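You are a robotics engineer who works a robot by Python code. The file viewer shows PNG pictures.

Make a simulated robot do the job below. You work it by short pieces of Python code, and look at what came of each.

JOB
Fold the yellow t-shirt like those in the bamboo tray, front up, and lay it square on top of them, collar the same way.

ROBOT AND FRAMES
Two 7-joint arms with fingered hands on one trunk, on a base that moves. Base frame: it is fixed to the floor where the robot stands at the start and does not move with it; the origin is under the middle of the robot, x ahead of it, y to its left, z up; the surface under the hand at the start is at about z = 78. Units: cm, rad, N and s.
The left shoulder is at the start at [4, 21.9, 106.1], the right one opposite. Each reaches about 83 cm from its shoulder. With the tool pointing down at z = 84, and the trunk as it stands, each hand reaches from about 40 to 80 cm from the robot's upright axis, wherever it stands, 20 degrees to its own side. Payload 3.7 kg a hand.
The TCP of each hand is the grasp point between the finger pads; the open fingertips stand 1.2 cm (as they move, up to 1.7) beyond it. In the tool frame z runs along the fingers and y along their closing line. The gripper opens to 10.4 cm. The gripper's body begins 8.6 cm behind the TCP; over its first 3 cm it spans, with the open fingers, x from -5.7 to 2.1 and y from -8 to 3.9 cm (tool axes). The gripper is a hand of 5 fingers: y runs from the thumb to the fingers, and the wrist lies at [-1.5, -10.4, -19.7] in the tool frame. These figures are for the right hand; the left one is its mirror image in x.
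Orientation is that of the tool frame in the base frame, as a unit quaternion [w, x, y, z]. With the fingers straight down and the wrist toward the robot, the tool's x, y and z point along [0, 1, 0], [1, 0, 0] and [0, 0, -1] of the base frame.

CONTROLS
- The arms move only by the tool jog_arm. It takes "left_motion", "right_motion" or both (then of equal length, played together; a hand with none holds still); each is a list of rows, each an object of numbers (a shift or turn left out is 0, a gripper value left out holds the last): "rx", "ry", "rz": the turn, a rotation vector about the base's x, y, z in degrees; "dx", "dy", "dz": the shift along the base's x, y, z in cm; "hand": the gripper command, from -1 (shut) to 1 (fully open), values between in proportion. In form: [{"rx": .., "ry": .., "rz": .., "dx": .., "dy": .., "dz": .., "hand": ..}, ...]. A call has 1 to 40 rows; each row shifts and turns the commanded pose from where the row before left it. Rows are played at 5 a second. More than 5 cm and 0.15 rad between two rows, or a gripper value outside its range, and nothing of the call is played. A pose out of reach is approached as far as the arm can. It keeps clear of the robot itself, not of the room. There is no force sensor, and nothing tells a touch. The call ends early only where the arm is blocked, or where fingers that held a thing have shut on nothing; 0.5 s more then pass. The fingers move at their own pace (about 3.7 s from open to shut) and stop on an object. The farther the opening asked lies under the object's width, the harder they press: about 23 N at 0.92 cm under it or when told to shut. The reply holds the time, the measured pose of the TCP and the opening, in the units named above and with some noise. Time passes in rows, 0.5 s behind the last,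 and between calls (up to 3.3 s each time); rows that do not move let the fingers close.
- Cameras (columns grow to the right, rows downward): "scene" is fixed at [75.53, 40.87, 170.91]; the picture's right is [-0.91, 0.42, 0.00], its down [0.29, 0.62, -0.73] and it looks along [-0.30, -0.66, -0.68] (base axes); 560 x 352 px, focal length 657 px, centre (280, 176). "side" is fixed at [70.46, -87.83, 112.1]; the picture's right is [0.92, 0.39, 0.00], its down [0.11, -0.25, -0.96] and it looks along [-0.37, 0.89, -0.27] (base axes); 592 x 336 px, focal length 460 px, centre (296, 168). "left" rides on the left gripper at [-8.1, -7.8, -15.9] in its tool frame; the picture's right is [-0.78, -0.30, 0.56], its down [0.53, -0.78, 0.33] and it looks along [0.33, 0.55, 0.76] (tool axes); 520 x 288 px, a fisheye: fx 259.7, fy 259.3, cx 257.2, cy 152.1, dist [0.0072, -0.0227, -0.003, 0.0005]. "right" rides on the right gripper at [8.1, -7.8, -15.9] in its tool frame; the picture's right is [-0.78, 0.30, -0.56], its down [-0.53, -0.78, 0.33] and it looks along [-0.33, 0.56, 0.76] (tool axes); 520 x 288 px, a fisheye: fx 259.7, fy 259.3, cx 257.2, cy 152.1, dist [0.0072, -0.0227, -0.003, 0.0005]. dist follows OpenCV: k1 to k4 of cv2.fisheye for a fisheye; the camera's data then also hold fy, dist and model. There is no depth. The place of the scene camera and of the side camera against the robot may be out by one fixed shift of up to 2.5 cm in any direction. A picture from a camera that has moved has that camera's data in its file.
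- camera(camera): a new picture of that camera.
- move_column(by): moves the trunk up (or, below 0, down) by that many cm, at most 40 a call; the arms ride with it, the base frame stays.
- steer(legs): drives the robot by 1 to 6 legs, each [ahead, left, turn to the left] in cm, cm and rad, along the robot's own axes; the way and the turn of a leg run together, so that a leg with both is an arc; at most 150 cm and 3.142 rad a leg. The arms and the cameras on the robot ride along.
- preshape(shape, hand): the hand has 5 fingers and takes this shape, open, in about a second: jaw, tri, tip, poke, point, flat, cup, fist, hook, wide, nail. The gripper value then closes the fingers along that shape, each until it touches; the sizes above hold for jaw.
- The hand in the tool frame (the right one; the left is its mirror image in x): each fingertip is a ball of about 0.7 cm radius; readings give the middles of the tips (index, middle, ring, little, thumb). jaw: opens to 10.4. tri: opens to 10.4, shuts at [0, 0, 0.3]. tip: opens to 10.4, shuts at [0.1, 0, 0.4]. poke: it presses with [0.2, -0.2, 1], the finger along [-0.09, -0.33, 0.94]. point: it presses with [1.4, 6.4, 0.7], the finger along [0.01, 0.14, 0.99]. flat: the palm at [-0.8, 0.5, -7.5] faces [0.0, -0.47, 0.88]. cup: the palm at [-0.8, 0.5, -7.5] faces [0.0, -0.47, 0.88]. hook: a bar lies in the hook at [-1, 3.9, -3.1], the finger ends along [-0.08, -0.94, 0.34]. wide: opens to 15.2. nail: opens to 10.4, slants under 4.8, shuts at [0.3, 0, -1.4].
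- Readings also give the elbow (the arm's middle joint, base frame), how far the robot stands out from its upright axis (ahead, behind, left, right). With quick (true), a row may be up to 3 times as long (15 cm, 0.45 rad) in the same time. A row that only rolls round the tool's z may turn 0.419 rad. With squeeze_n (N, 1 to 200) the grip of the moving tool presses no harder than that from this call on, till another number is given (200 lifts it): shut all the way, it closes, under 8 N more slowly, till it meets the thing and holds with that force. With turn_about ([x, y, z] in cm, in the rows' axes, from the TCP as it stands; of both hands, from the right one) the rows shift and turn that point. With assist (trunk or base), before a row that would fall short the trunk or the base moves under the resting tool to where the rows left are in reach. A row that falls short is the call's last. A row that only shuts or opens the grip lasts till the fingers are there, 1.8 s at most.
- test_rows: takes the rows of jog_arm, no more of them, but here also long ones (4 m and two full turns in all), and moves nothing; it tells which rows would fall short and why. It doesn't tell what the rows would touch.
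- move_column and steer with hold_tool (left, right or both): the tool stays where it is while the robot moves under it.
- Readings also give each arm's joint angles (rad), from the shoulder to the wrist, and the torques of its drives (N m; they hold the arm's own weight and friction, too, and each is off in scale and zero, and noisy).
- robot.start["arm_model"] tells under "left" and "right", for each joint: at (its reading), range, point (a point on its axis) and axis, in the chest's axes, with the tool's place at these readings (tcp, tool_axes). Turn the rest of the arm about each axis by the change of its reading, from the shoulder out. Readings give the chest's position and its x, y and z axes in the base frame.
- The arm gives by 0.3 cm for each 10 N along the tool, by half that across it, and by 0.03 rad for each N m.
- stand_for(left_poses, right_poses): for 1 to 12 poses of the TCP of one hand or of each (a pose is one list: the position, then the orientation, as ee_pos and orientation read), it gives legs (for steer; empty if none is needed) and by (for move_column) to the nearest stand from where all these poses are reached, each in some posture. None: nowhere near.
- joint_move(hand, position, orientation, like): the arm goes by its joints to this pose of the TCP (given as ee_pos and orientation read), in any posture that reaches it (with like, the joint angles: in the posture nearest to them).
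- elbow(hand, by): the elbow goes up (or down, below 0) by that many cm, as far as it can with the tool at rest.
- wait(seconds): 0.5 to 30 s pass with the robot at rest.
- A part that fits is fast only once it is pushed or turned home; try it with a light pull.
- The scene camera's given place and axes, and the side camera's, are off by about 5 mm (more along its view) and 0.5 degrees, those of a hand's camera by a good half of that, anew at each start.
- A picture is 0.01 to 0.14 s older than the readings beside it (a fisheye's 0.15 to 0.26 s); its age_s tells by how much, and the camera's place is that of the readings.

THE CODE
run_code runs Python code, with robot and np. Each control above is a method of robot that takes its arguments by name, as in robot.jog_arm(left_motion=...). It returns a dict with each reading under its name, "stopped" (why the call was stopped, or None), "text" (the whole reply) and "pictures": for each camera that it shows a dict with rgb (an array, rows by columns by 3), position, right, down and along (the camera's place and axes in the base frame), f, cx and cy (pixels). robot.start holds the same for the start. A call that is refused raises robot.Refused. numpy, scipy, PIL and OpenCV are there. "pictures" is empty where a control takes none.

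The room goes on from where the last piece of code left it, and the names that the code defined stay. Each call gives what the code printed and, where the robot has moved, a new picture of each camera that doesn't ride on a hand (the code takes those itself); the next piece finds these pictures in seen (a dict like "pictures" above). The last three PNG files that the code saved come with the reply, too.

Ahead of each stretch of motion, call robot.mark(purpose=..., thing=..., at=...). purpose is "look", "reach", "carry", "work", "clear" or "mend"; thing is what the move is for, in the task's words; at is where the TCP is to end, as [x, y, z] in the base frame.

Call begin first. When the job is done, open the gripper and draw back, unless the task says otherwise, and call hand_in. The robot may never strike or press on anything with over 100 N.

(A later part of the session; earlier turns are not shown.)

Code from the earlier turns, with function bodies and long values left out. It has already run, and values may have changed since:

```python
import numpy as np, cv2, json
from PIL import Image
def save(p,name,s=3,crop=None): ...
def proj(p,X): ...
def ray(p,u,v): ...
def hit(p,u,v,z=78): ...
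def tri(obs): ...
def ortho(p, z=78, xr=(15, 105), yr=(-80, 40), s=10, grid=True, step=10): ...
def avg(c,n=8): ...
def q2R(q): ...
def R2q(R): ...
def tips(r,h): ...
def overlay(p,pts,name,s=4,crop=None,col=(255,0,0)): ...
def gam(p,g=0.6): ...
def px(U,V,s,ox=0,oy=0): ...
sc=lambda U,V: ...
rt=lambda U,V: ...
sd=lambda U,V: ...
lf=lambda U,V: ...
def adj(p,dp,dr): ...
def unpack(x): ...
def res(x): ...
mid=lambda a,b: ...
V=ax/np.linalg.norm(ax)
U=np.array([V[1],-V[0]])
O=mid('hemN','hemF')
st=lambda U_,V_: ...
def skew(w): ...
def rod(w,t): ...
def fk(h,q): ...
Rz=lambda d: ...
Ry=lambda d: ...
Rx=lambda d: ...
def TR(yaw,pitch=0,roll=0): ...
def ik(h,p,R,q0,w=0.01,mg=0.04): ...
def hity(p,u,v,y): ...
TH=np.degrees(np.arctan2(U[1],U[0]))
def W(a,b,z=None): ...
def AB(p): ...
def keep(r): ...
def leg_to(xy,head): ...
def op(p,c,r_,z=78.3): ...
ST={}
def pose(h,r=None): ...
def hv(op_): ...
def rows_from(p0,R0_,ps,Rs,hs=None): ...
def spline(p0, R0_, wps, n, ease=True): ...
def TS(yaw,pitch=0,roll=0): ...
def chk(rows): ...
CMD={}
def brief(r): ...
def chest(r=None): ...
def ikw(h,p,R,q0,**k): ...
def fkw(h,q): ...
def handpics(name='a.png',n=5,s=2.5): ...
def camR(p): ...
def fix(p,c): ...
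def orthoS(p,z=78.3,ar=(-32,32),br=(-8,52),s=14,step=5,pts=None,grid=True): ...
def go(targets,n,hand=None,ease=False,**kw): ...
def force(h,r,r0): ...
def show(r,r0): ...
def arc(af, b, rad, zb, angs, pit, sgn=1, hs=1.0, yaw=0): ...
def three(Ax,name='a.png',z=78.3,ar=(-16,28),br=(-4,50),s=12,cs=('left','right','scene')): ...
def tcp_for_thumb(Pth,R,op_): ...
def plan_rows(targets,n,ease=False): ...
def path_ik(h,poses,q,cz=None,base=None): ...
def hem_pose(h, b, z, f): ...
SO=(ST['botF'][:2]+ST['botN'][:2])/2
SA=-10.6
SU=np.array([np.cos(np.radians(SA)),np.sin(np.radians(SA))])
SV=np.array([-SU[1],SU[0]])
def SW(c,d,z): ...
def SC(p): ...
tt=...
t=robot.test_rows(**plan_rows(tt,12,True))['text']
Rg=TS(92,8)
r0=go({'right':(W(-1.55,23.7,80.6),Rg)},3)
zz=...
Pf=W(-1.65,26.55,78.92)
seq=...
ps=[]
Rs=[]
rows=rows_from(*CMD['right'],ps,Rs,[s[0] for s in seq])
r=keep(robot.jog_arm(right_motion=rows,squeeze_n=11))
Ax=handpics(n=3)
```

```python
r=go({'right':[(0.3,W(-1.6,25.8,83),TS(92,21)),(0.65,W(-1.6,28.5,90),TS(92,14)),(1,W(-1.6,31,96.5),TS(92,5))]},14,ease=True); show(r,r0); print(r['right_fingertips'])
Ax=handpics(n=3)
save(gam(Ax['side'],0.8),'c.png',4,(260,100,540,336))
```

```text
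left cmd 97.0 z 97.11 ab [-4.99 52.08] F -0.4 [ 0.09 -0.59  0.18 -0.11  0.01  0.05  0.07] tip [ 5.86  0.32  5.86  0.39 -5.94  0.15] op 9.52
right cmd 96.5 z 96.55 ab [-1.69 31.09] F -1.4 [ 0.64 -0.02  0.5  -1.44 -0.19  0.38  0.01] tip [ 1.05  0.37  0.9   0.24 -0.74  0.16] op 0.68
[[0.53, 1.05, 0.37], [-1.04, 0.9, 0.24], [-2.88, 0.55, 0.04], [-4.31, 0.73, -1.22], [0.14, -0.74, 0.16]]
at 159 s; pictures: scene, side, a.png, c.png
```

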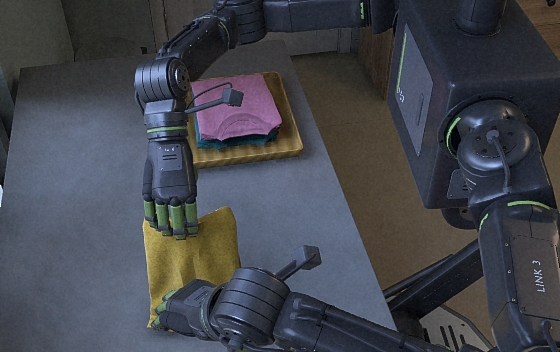

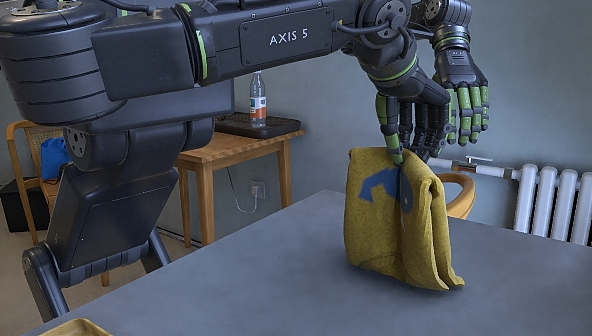

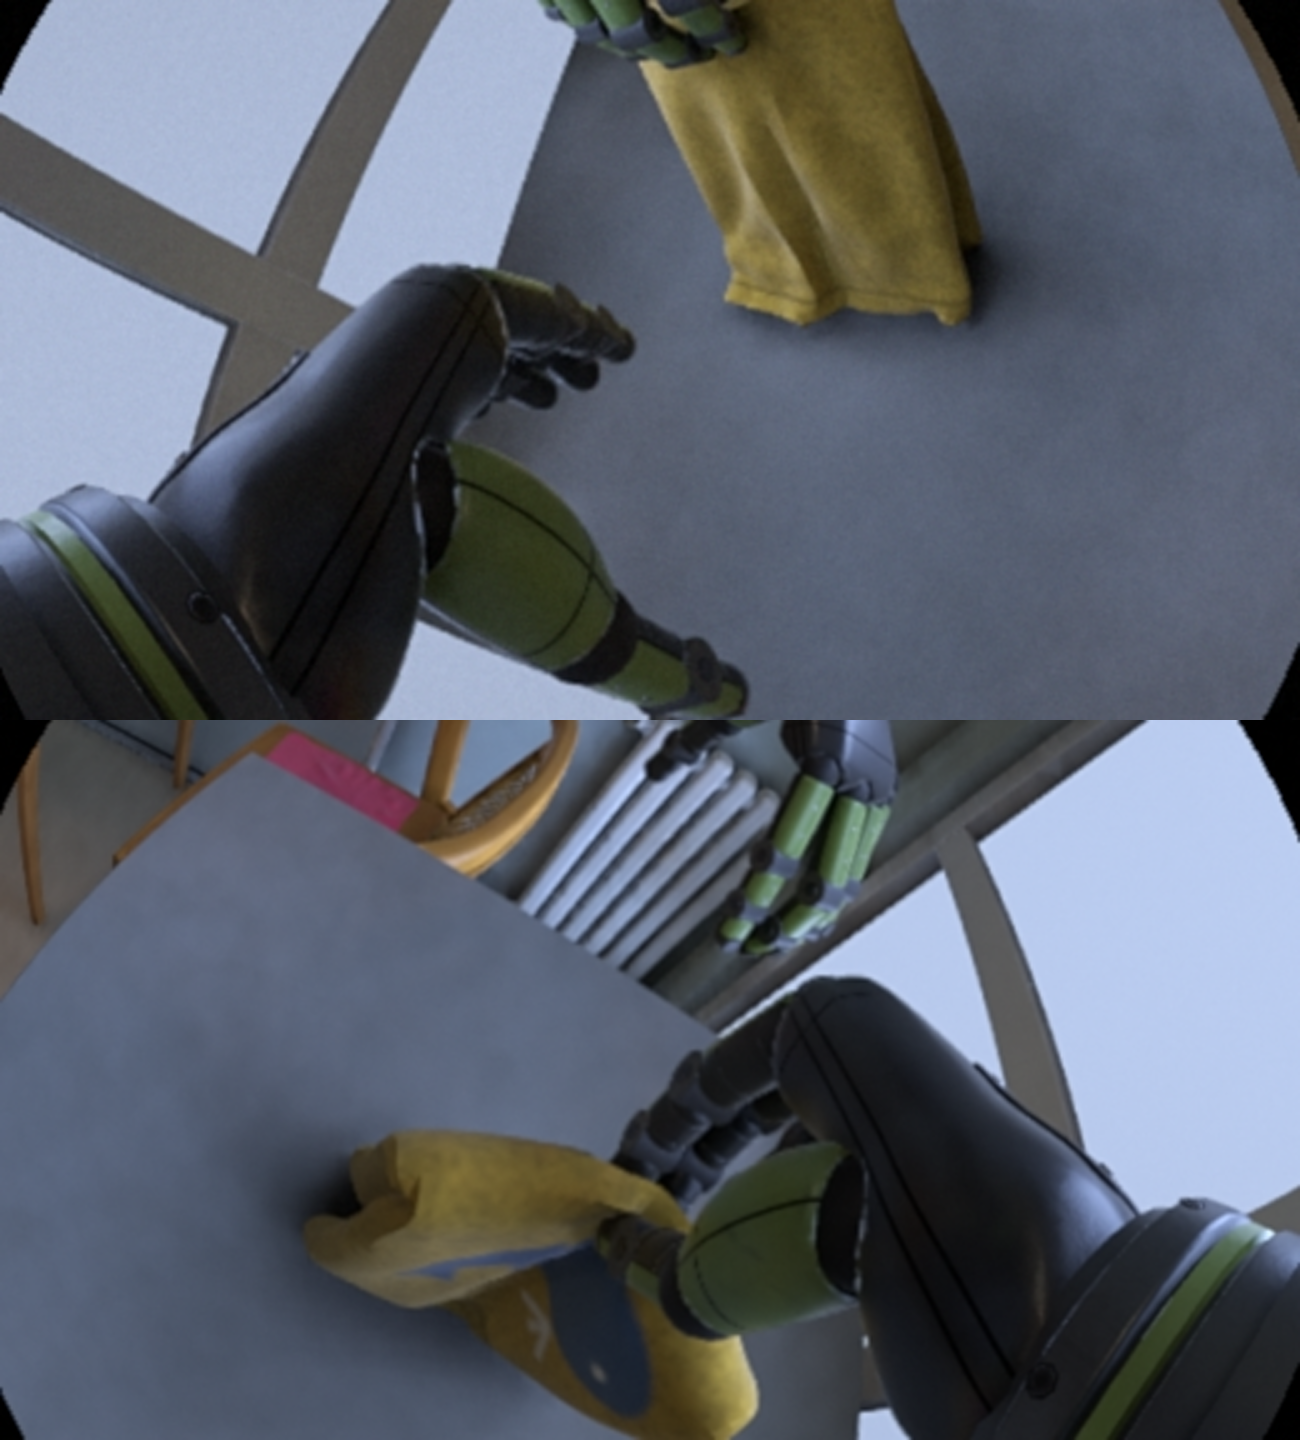

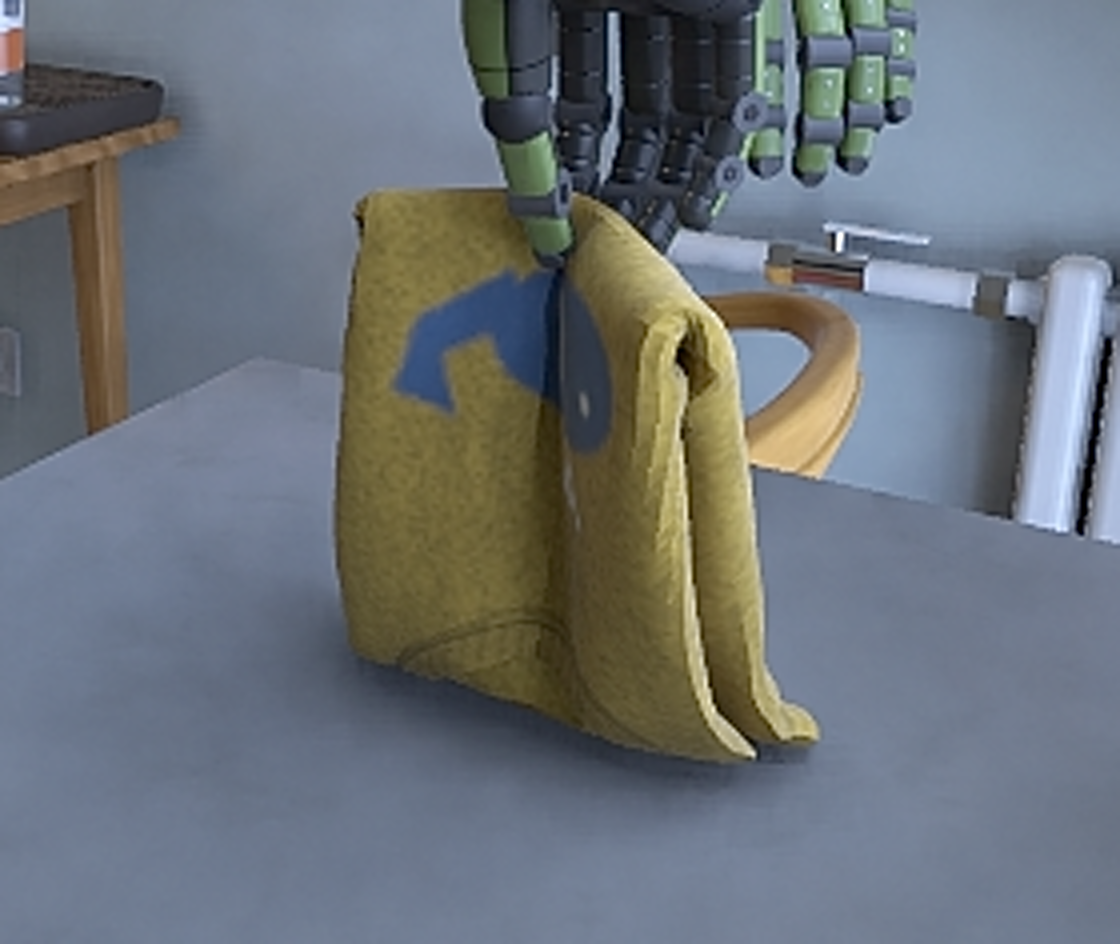

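```python
YE=SA-90-TH+1.0
tt={'right':[(0.17,W(-1.8,29,102),TS(91,0)),(0.42,W(-2,20,104),TS(42,-8)),(0.68,W(-3,9,104.8),TS(-20,-15)),(1,SW(0,25.5,105),TS(YE,-18))]}
m=plan_rows(tt,36,True); print(chk(m['right_motion']),YE)
t=robot.test_rows(**m)['text']; print(t)
if 'fall short' not in t:
    r=go(tt,36,ease=True); brief(r); print(r['right_fingertips'])
    Ax=handpics(n=3)
    save(gam(Ax['scene'],0.8),'b.png',5,(110,20,350,240))
```

```text
(np.float64(1.57), np.float64(0.157)) -80.79406646431106
every row is in reach
right fingertips at the last pose, as now bent (base frame): [[40.9, -56.4, 104.4], [39.3, -56.1, 104.5], [37.6, -55.5, 104.9], [36.1, -55.8, 106.0], [40.7, -54.8, 105.2]]
Traceback (most recent call last):
  File "code52", line 7, in <module>
    r=go(tt,36,ease=True); brief(r); print(r['right_fingertips'])
  File "code15", line 10, in go
    r=keep(robot.jog_arm(**m,**kw))
           ~~~~~~~~~~~~~^^^^^^^^^^
Refused: row 14 steps farther than a row can; nothing moved
at 162 s; pictures: scene, side
```

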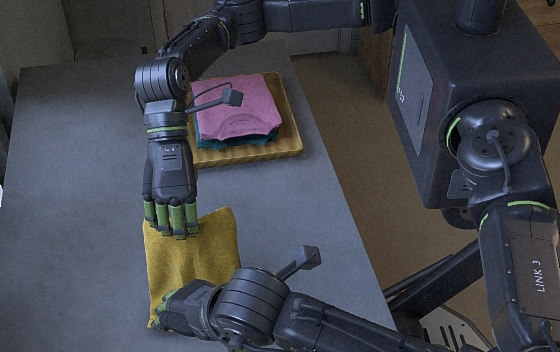

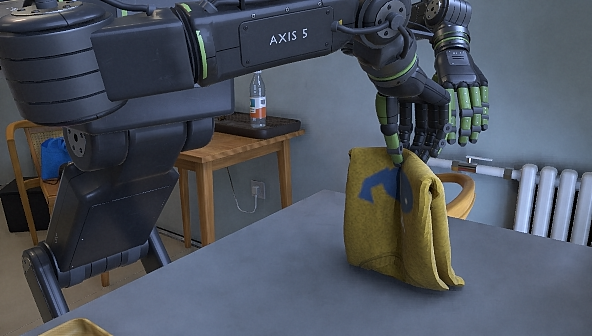

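```python
m=plan_rows(tt,40,True); print(chk(m['right_motion']))
r=go(tt,40,ease=True); brief(r); print(r['right_fingertips'])
Ax=handpics(n=3)
save(gam(Ax['scene'],0.8),'b.png',5,(110,20,350,240))
```

```text
(np.float64(1.42), np.float64(0.141))
left ab [-5.   52.03] z 97.12 open 9.52 tipz [96.8  96.73 97.11 98.97 96.97] q [1.143, 1.424, -1.04, 1.904, 1.819, -1.101, -0.461] tq [8.21, 4.07, 6.96, 0.59, 0.29, 0.84, 0.07]
right ab [-12.8   -3.67] z 105.16 open 0.37 tipz [104.51 104.52 105.06 106.22 105.23] q [2.285, 0.906, -1.946, 2.196, 1.864, -1.787, 2.585] tq [9.19, -3.62, 6.38, -1.75, -0.43, -0.55, 0.0]
stopped None clock 172.7 chest [14.82, -22.61, 115.16]
[[0.61, 0.92, 0.38], [-1.06, 0.88, 0.4], [-2.63, 0.39, -0.01], [-4.29, 0.46, -1.24], [-0.09, -0.76, 0.17]]
at 180 s; pictures: scene, side, a.png, b.png
```

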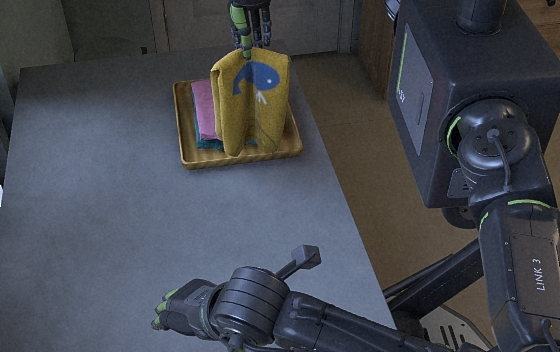

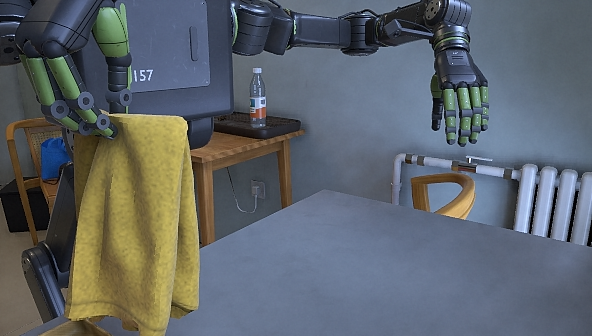

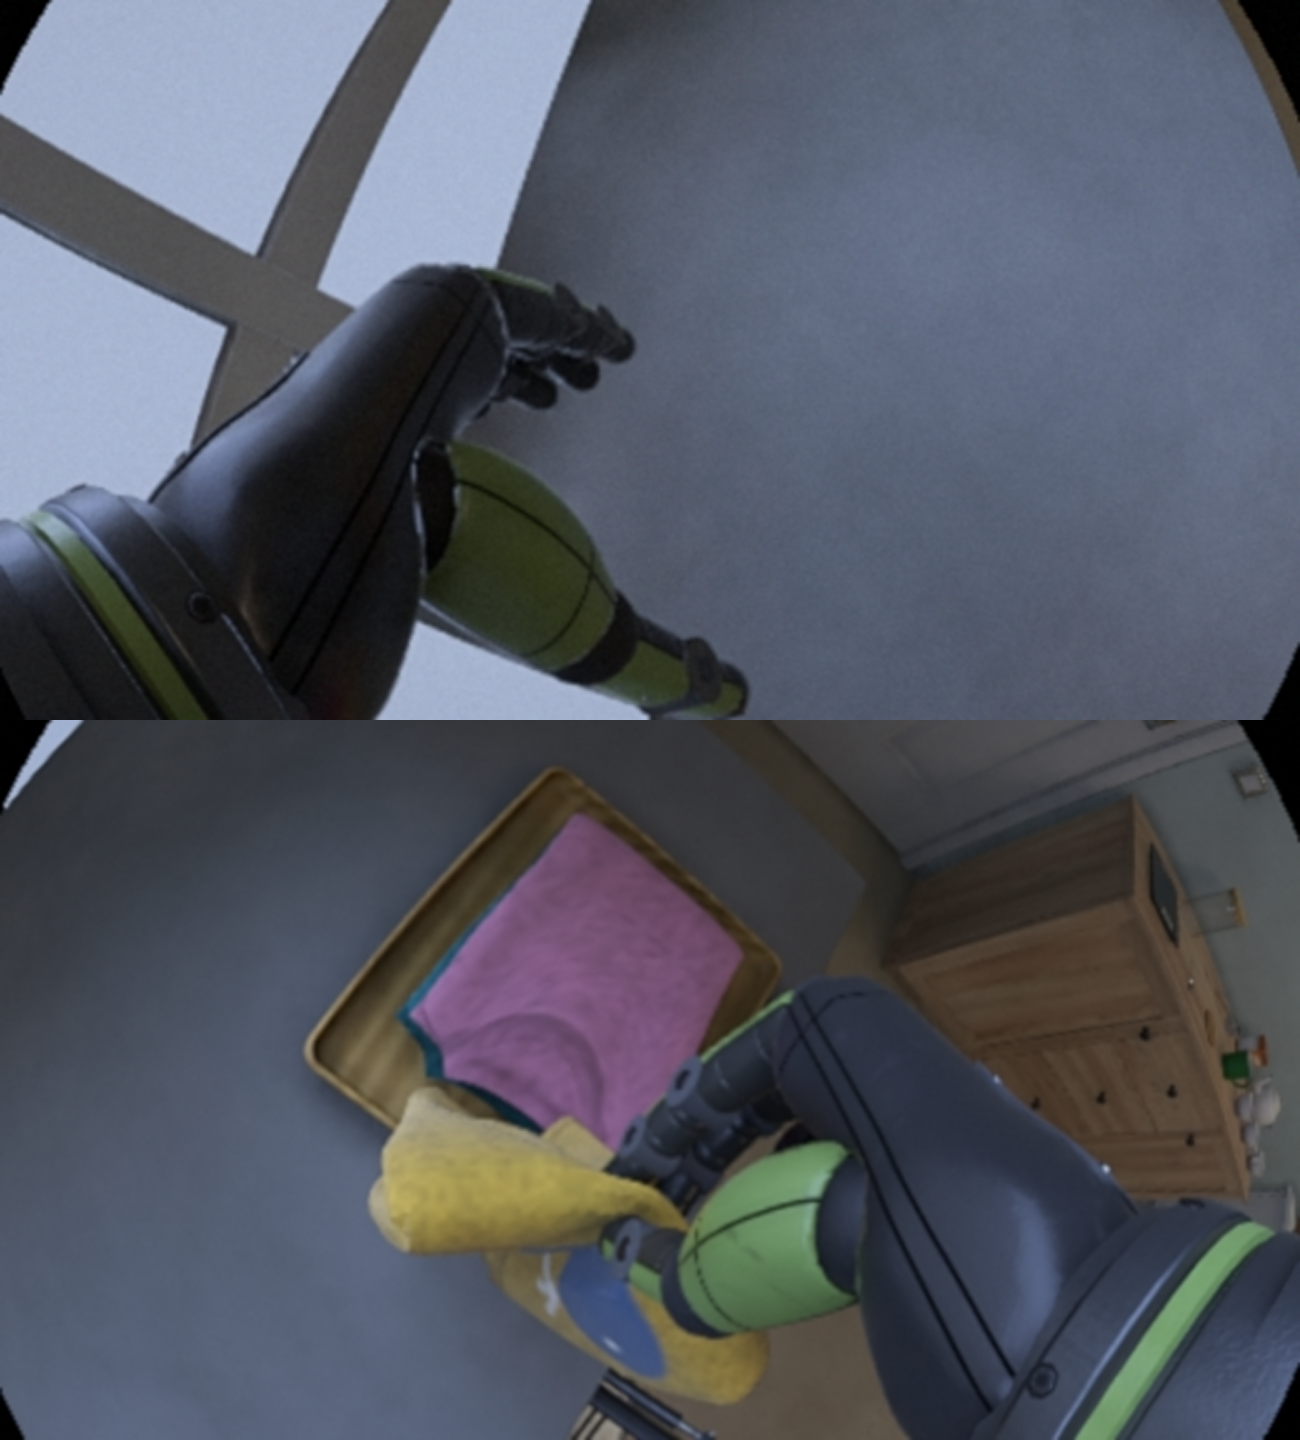

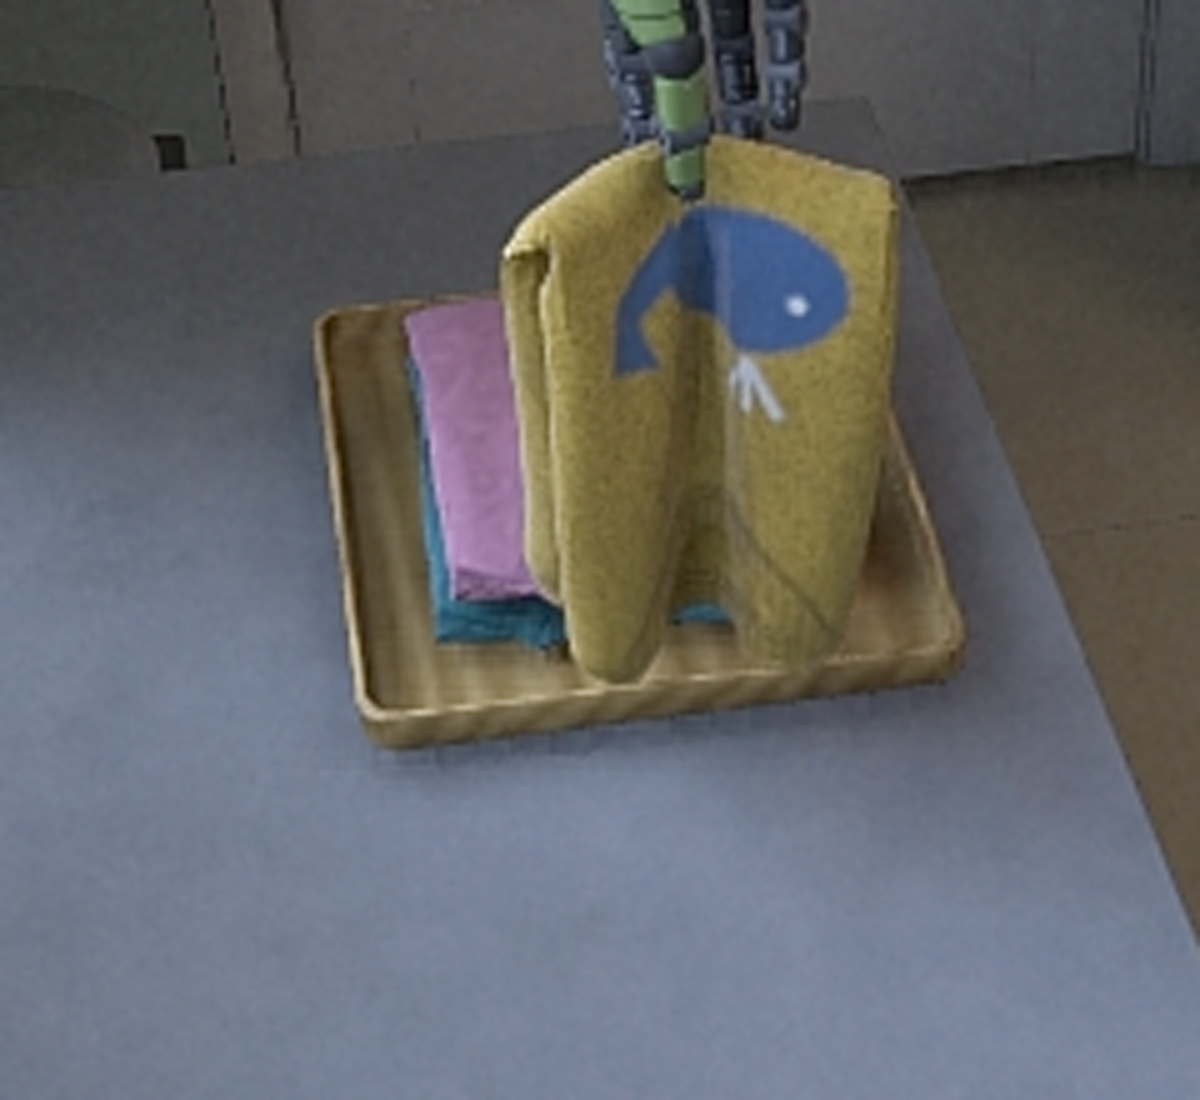

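```python
def orthoK(p,z,cr=(-18,18),dr=(-8,34),s=16,pts=None,step=5):
    global O,U,V
    sv=(O,U,V); O,U,V=SO,SU,SV
    try:
        im=orthoS(p,z=z,ar=cr,br=dr,s=s,pts=pts,step=step)
    finally: O,U,V=sv
    poly=np.array([SC(ST[k]) for k in ['botF','shF','colF','colN','shN','botN']])
    cv2.polylines(im,[np.int32([[(dr[1]-d)*s,(cr[1]-c)*s] for c,d in poly])],True,(0,255,0),1)
    return im
Image.fromarray(np.hstack([orthoK(gam(fix(Ax[c],c),.8),82.1) for c in ['right','scene']])).save('a.png')
save(gam(Ax['side'],0.8),'b.png',4,(20,80,260,336))
Sx,Dx,Rx_=fix(Ax['scene'],'scene'),fix(Ax['side'],'side'),fix(Ax['right'],'right')
s5=lambda U_,V_:(Sx,*px(U_,V_,5,110,20)); rr=lambda U_,V_:(Rx_,U_/2.5,(V_-720)/2.5)
for n,o in dict(foldFar=[s5(515,250),(Dx,186,120),rr(392,1215)],foldNear=[s5(892,185),rr(745,1390)],collarFar=[s5(610,683),(Dx,192,312)],hemFar=[s5(550,598),(Dx,160,338)],eye=[s5(797,306),rr(612,1345)]).items():
    X,e=tri(o); print(n,SC(X).round(1),X[2].round(1),e)
print(SC(pose('right')[0]))
```

```text
foldFar [ 6.2 29. ] 105.1 [array([ 0.2, -1.9]), array([5.4, 3.2]), array([4.3, 0.5])]
foldNear [-7.4 28.7] 104.7 [array([-1.5,  1.7]), array([4.4, 0.9])]
collarFar [ 4.  29.8] 84.3 [array([ 0.4, -0.5]), array([1. , 0.6])]
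hemFar [ 5.4 24.4] 84.8 [array([ 0.8, -1. ]), array([2.3, 1.4])]
eye [-3.7 29.5] 100.8 [array([-1. ,  0.7]), array([2.3, 0.8])]
[-2.07100844e-02  2.55714176e+01]
at 180 s; pictures: a.png, b.png
```

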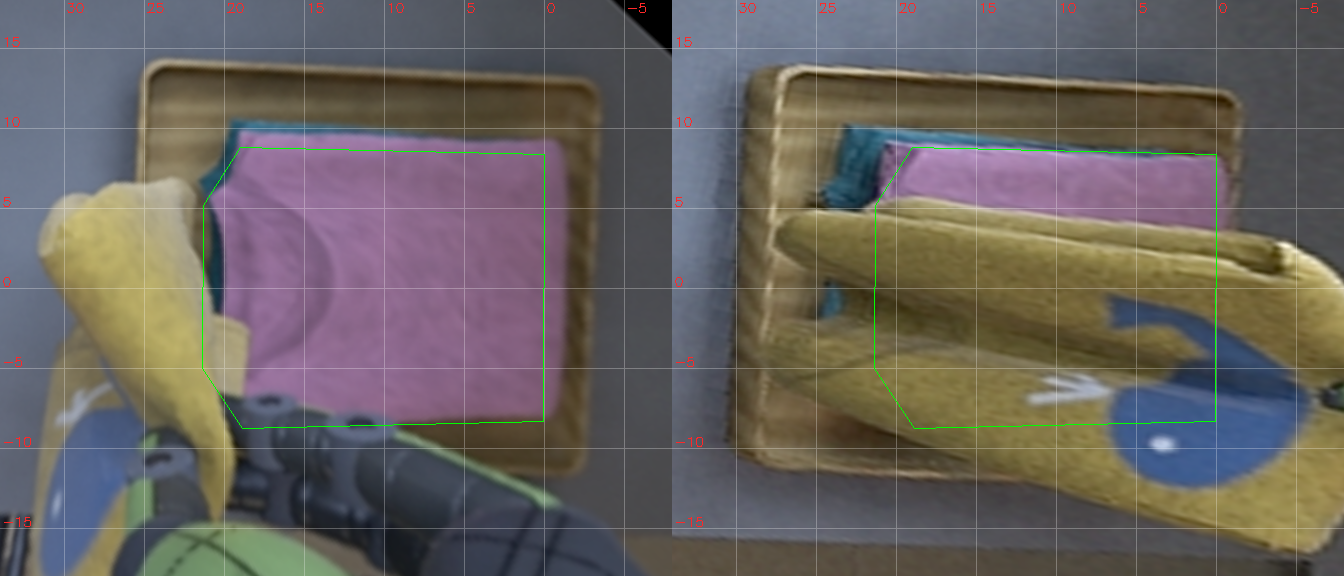

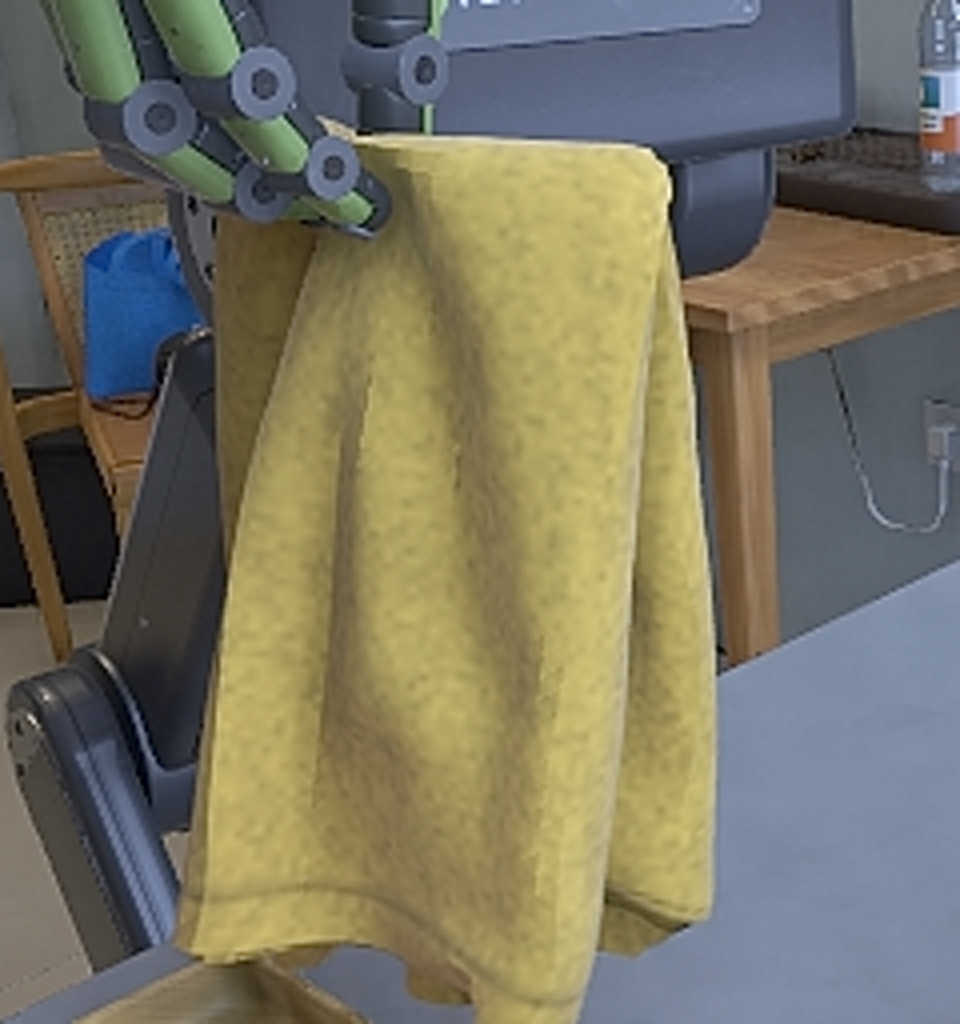

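```python
tt={'right':[(0.25,SW(0.3,26,102.0),TS(YE,-22)),(0.6,SW(0.5,19.5,101),TS(YE,-30)),(1,SW(0.5,12.5,97),TS(YE,-38))]}
t=robot.test_rows(**plan_rows(tt,16,True))['text']; print(t)
if 'fall short' not in t:
    r=go(tt,16,ease=True); brief(r); print(r['right_fingertips'])
    Ax=handpics(n=3)
    save(gam(Ax['scene'],0.8),'b.png',6,(140,20,330,190))
```

```text
every row is in reach
right fingertips at the last pose, as now bent (base frame): [[39.1, -68.9, 96.2], [37.4, -68.6, 96.2], [35.9, -68.2, 96.9], [34.2, -68.8, 97.7], [38.6, -67.7, 97.4]]
left ab [-4.99 51.93] z 97.11 open 9.52 tipz [96.79 96.72 97.1  98.96 96.96] q [1.143, 1.424, -1.042, 1.906, 1.819, -1.1, -0.461] tq [8.27, 4.0, 7.21, 0.47, 0.33, 0.69, 0.05]
right ab [-10.47 -16.45] z 97.17 open 0.37 tipz [96.31 96.49 96.97 97.86 97.5 ] q [2.079, 1.414, -1.995, 1.97, 1.684, -1.606, 1.951] tq [7.4, -5.8, 7.78, 0.77, -0.1, 0.03, 0.08]
stopped None clock 186.4 chest [14.79, -22.68, 115.16]
[[0.61, 0.92, 0.38], [-1.07, 0.79, 0.24], [-2.78, 0.27, 0.04], [-4.29, 0.46, -1.24], [-0.09, -0.76, 0.17]]
at 193 s; pictures: scene, side, a.png, b.png
```

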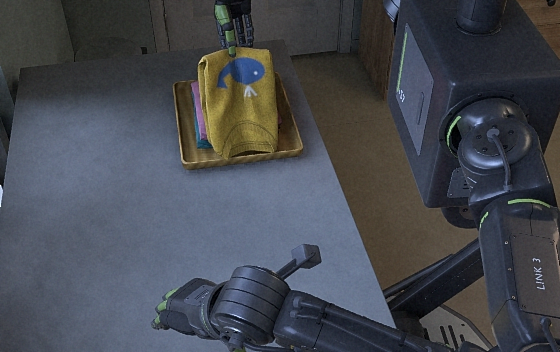

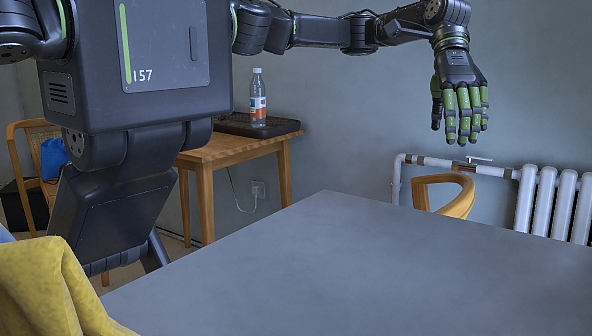

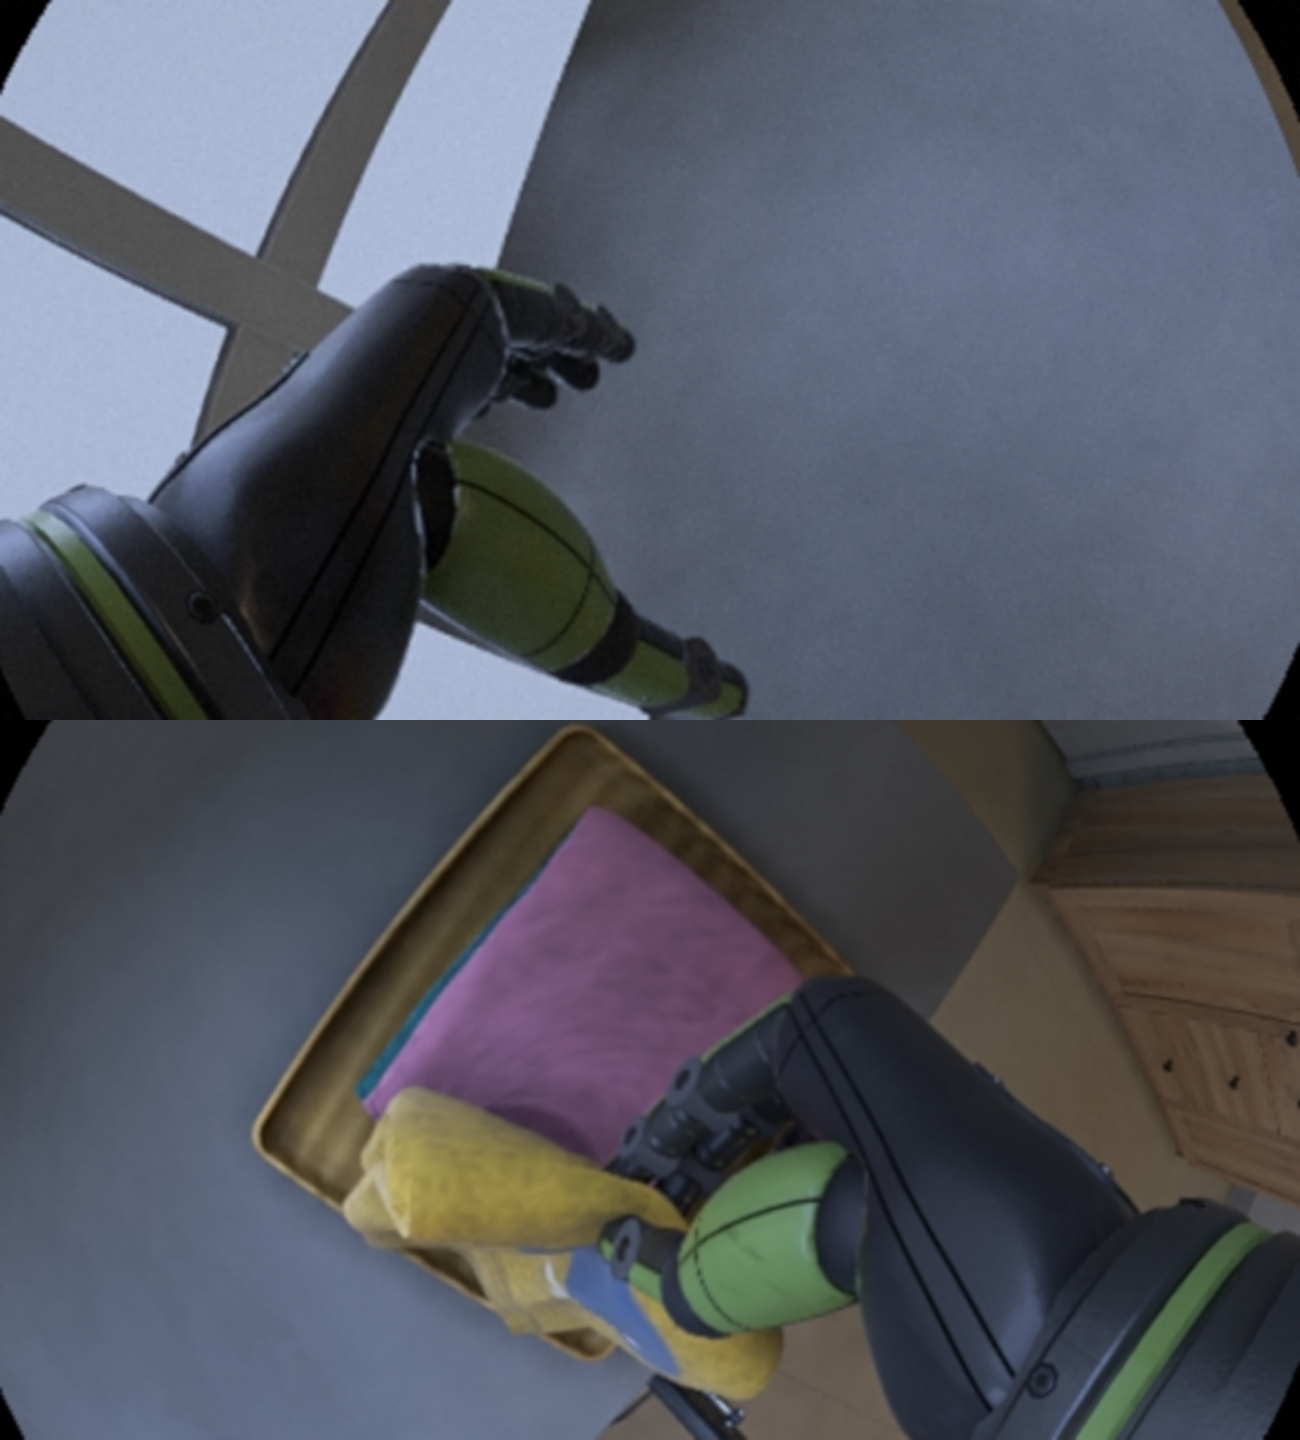

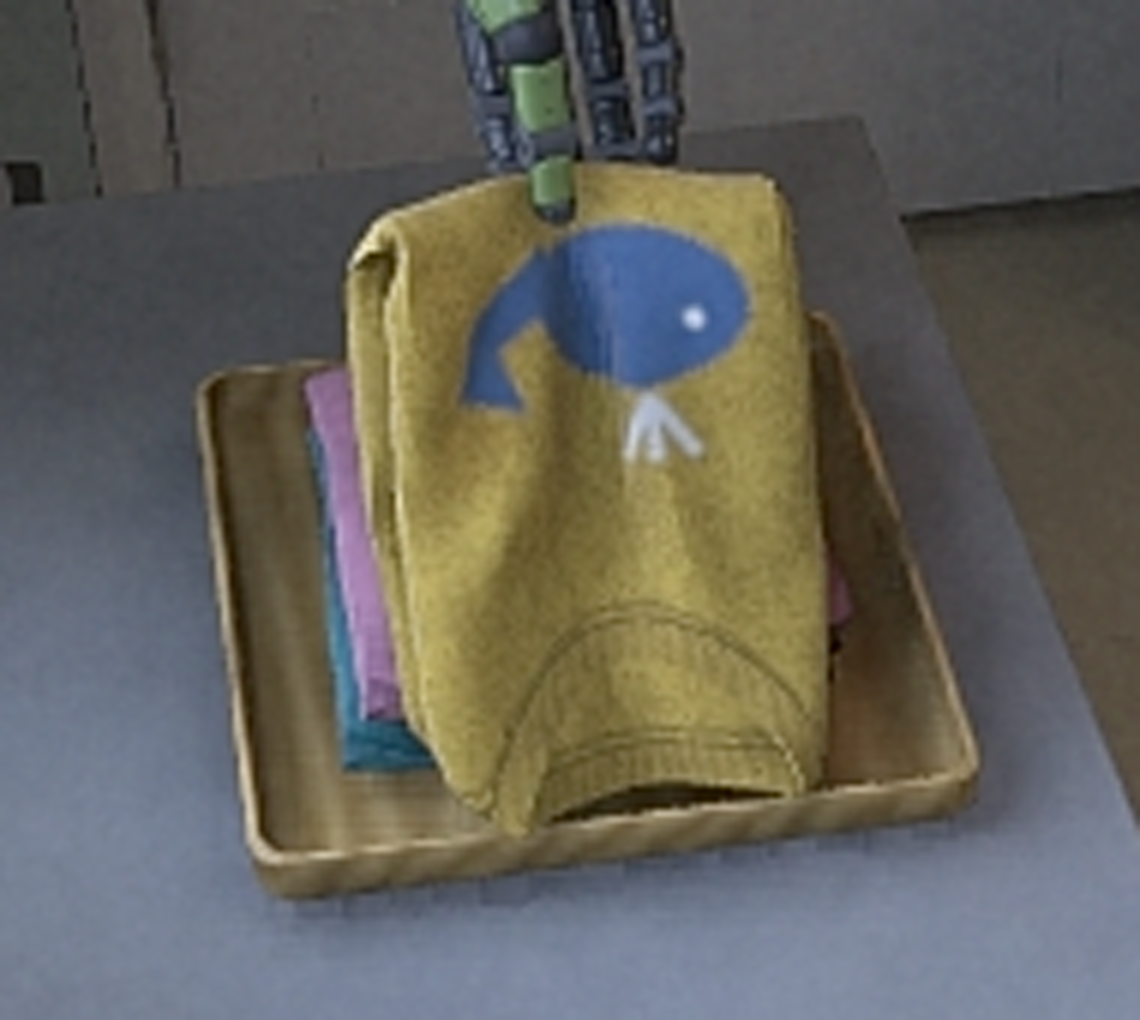

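```python
tt={'right':[(0.5,SW(0.5,7,92.3),TS(YE,-43)),(1,SW(0.5,3.0,87.3),TS(YE,-48))]}
t=robot.test_rows(**plan_rows(tt,11,True))['text']; print(t)
if 'fall short' not in t:
    r=go(tt,11,ease=True); brief(r); print(r['right_fingertips'])
    Ax=handpics(n=4)
    save(gam(Ax['scene'],0.8),'b.png',6,(140,20,330,190))
    Image.fromarray(np.hstack([orthoK(gam(fix(Ax[c],c),.8),z) for c,z in [('right',82.1),('scene',83.8)]])).save('c.png')
```

```text
every row is in reach
right fingertips at the last pose, as now bent (base frame): [[37.4, -78.1, 86.5], [35.7, -77.8, 86.6], [34.1, -77.5, 87.2], [32.4, -78.2, 87.8], [36.8, -77.1, 87.8]]
left ab [-4.98 51.9 ] z 97.12 open 9.52 tipz [96.79 96.72 97.1  98.96 96.98] q [1.143, 1.424, -1.042, 1.906, 1.819, -1.1, -0.461] tq [8.23, 4.25, 7.27, 0.29, 0.33, 0.71, -0.02]
right ab [ -9.09 -25.93] z 87.41 open 0.37 tipz [86.47 86.67 87.19 87.91 87.86] q [1.822, 1.438, -2.075, 1.536, 1.806, -1.337, 1.449] tq [7.77, -2.78, 7.9, 0.67, -0.04, 0.03, 0.01]
stopped None clock 198.2 chest [14.79, -22.72, 115.16]
[[0.61, 0.92, 0.38], [-1.07, 0.79, 0.24], [-2.78, 0.27, 0.04], [-4.29, 0.46, -1.24], [-0.09, -0.76, 0.17]]
at 207 s; pictures: scene, side, a.png, b.png, c.png
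```

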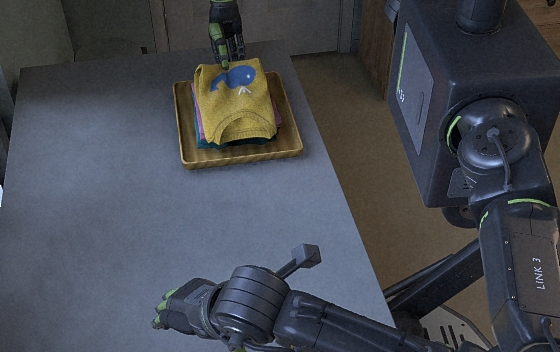

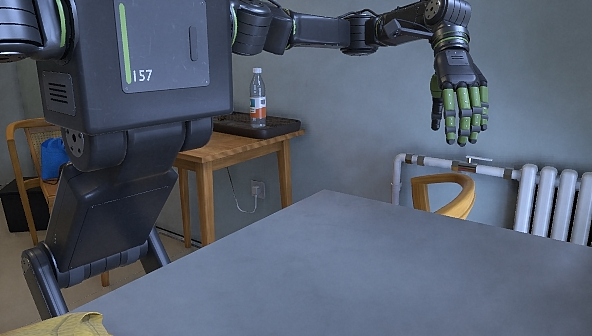

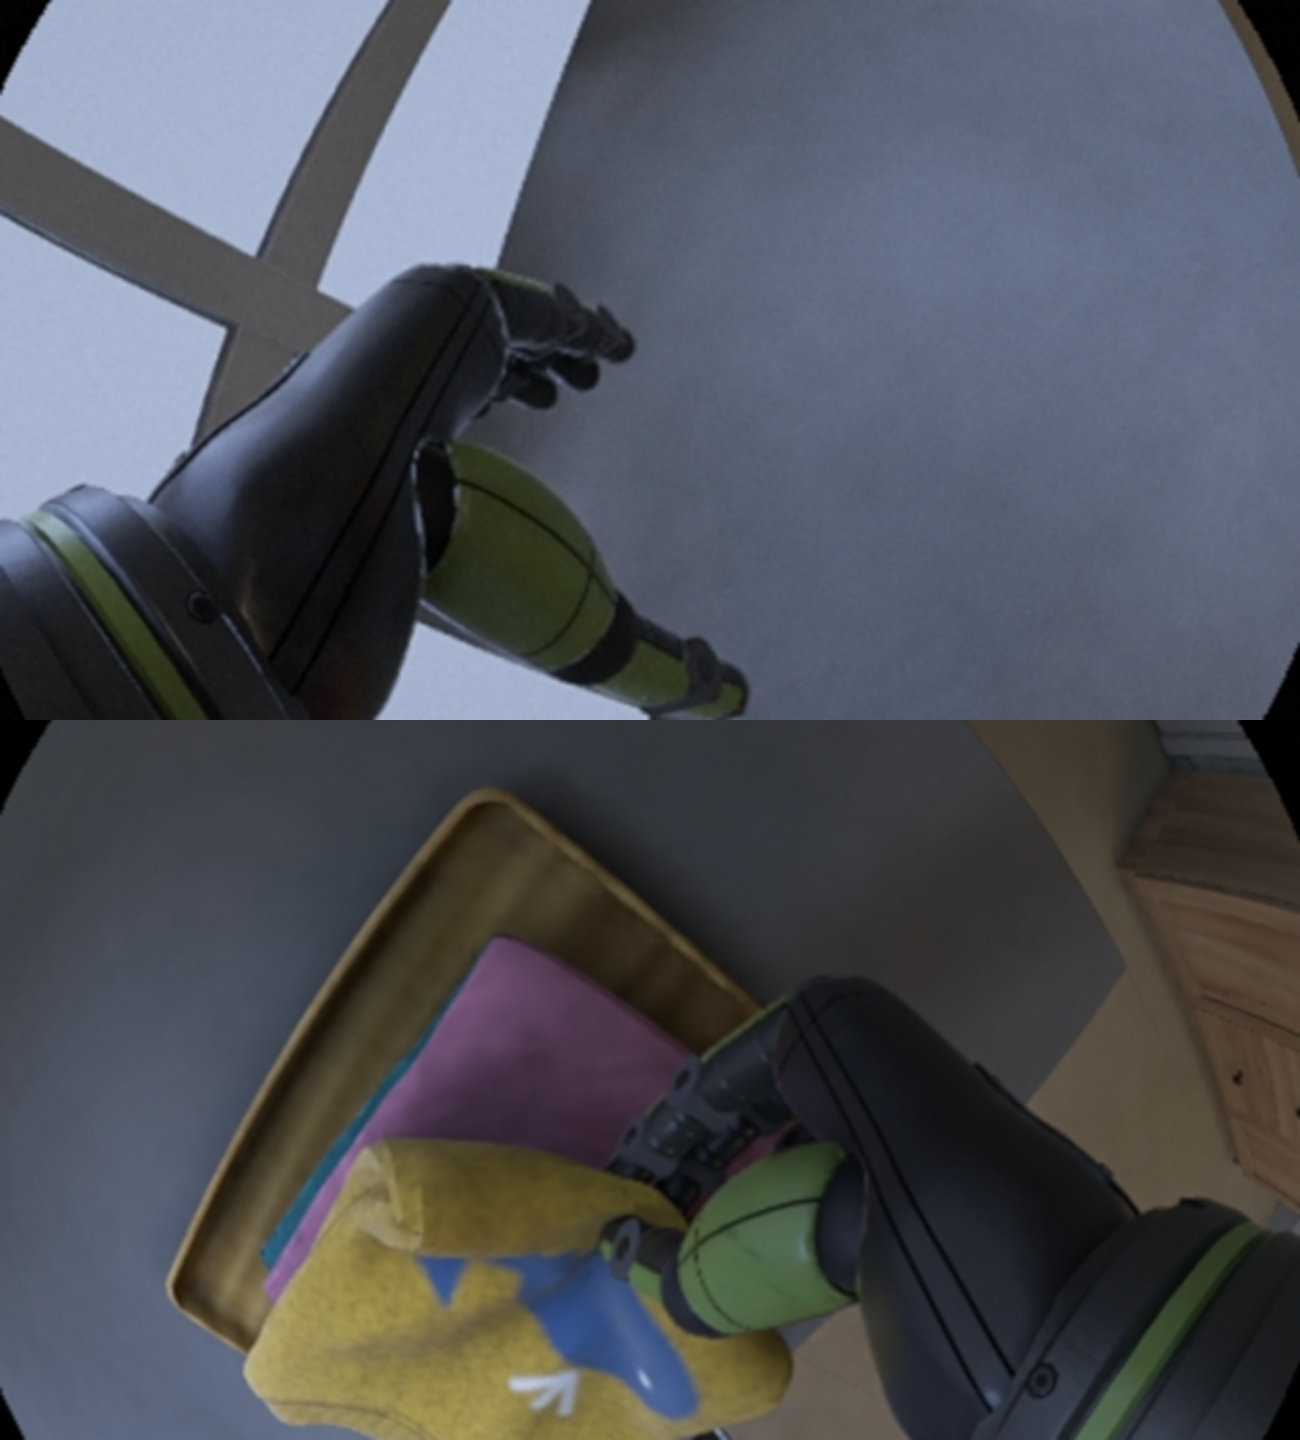

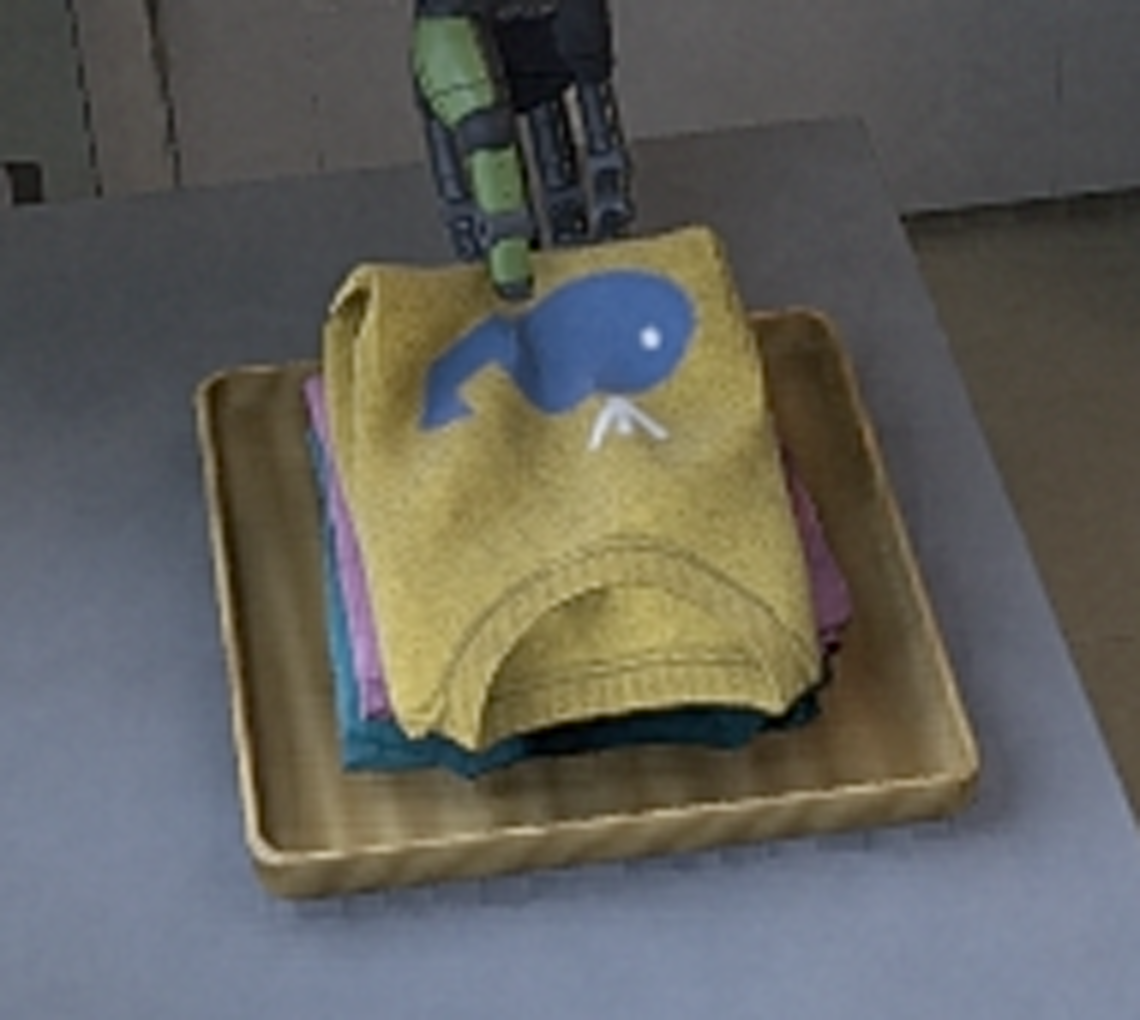

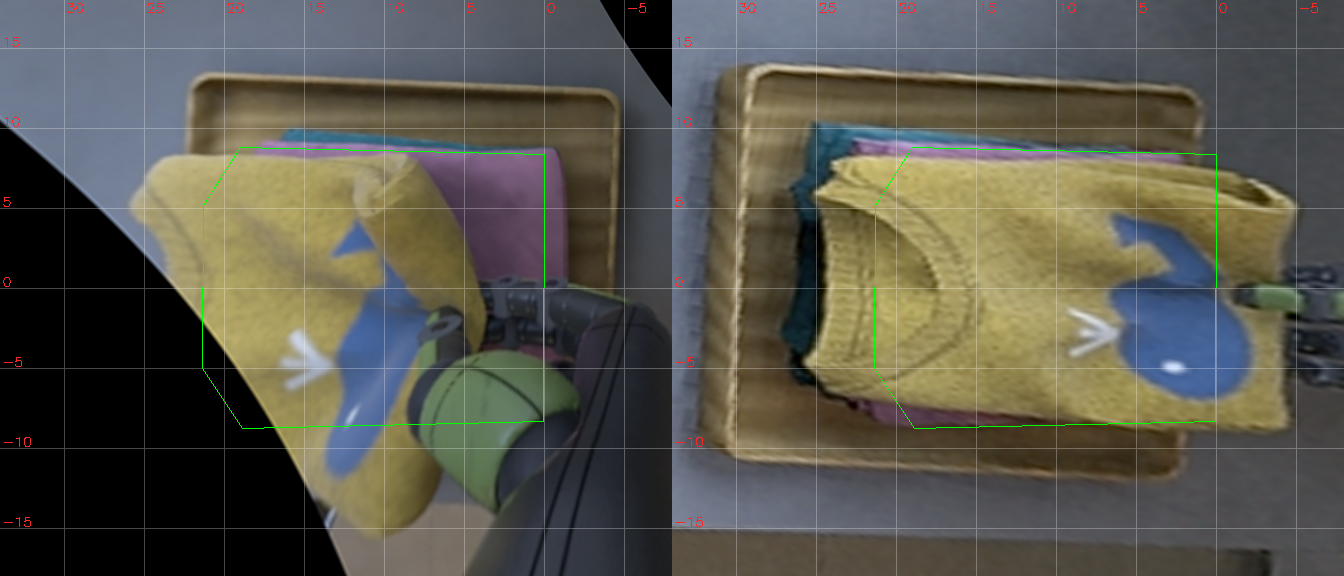

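```python
Sx,Dx,Rx_=fix(Ax['scene'],'scene'),fix(Ax['side'],'side'),fix(Ax['right'],'right')
s6=lambda U_,V_:(Sx,*px(U_,V_,6,140,20))
for n,o in dict(shoulderFar=[s6(408,735),rr(246,1378)],eye=[s6(650,337),rr(646,1378)],spout=[s6(615,398),rr(575,1378)],tailA=[s6(420,428),rr(447,1303)],pinkShF=[s6(362,672),rr(265,1290)],pinkBotF=[s6(305,385),rr(497,938)],trayFL=[s6(264,862),rr(170,1290)]).items():
    X,e=tri(o); print(n,SC(X).round(1),X[2].round(1),e)
save(gam(Ax['side'],0.8),'a.png',8,(0,280,140,336))
for z in [83,83.8,84.6]: print(z,[SC(hit(*s6(*uv),z)).round(1) for uv in [(473,750),(783,715)]],SC(hit(Dx,101,315,z)).round(1))
```

```text
shoulderFar [ 7.9 22.9] 83.0 [array([-0.2,  0. ]), array([0.3, 0.2])]
eye [-3.8  8.1] 87.6 [array([-0.3,  0.3]), array([0.9, 0.5])]
spout [-2.1 10.1] 86.6 [array([ 0.1, -0.1]), array([-0.2, -0.1])]
tailA [4.3 9.7] 86.5 [array([ 3.4, -1.4]), array([-8. , -5.4])]
pinkShF [ 8.9 17.8] 82.0 [array([-0.6,  0.1]), array([0.9, 0.6])]
pinkBotF [ 8.5 -0.5] 81.6 [array([-0.9,  0.1]), array([1.9, 1.5])]
trayFL [13.6 24.2] 79.5 [array([-0.6,  0. ]), array([0.7, 0.5])]
83 [array([ 5.8, 24.2]), array([-4.9, 24.9])] [-5.7 25.3]
83.8 [array([ 6. , 25.1]), array([-4.7, 25.9])] [-4.5 24.6]
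84.6 [array([ 6.1, 26.1]), array([-4.5, 26.8])] [-3.4 23.9]
at 207 s; pictures: a.png
```

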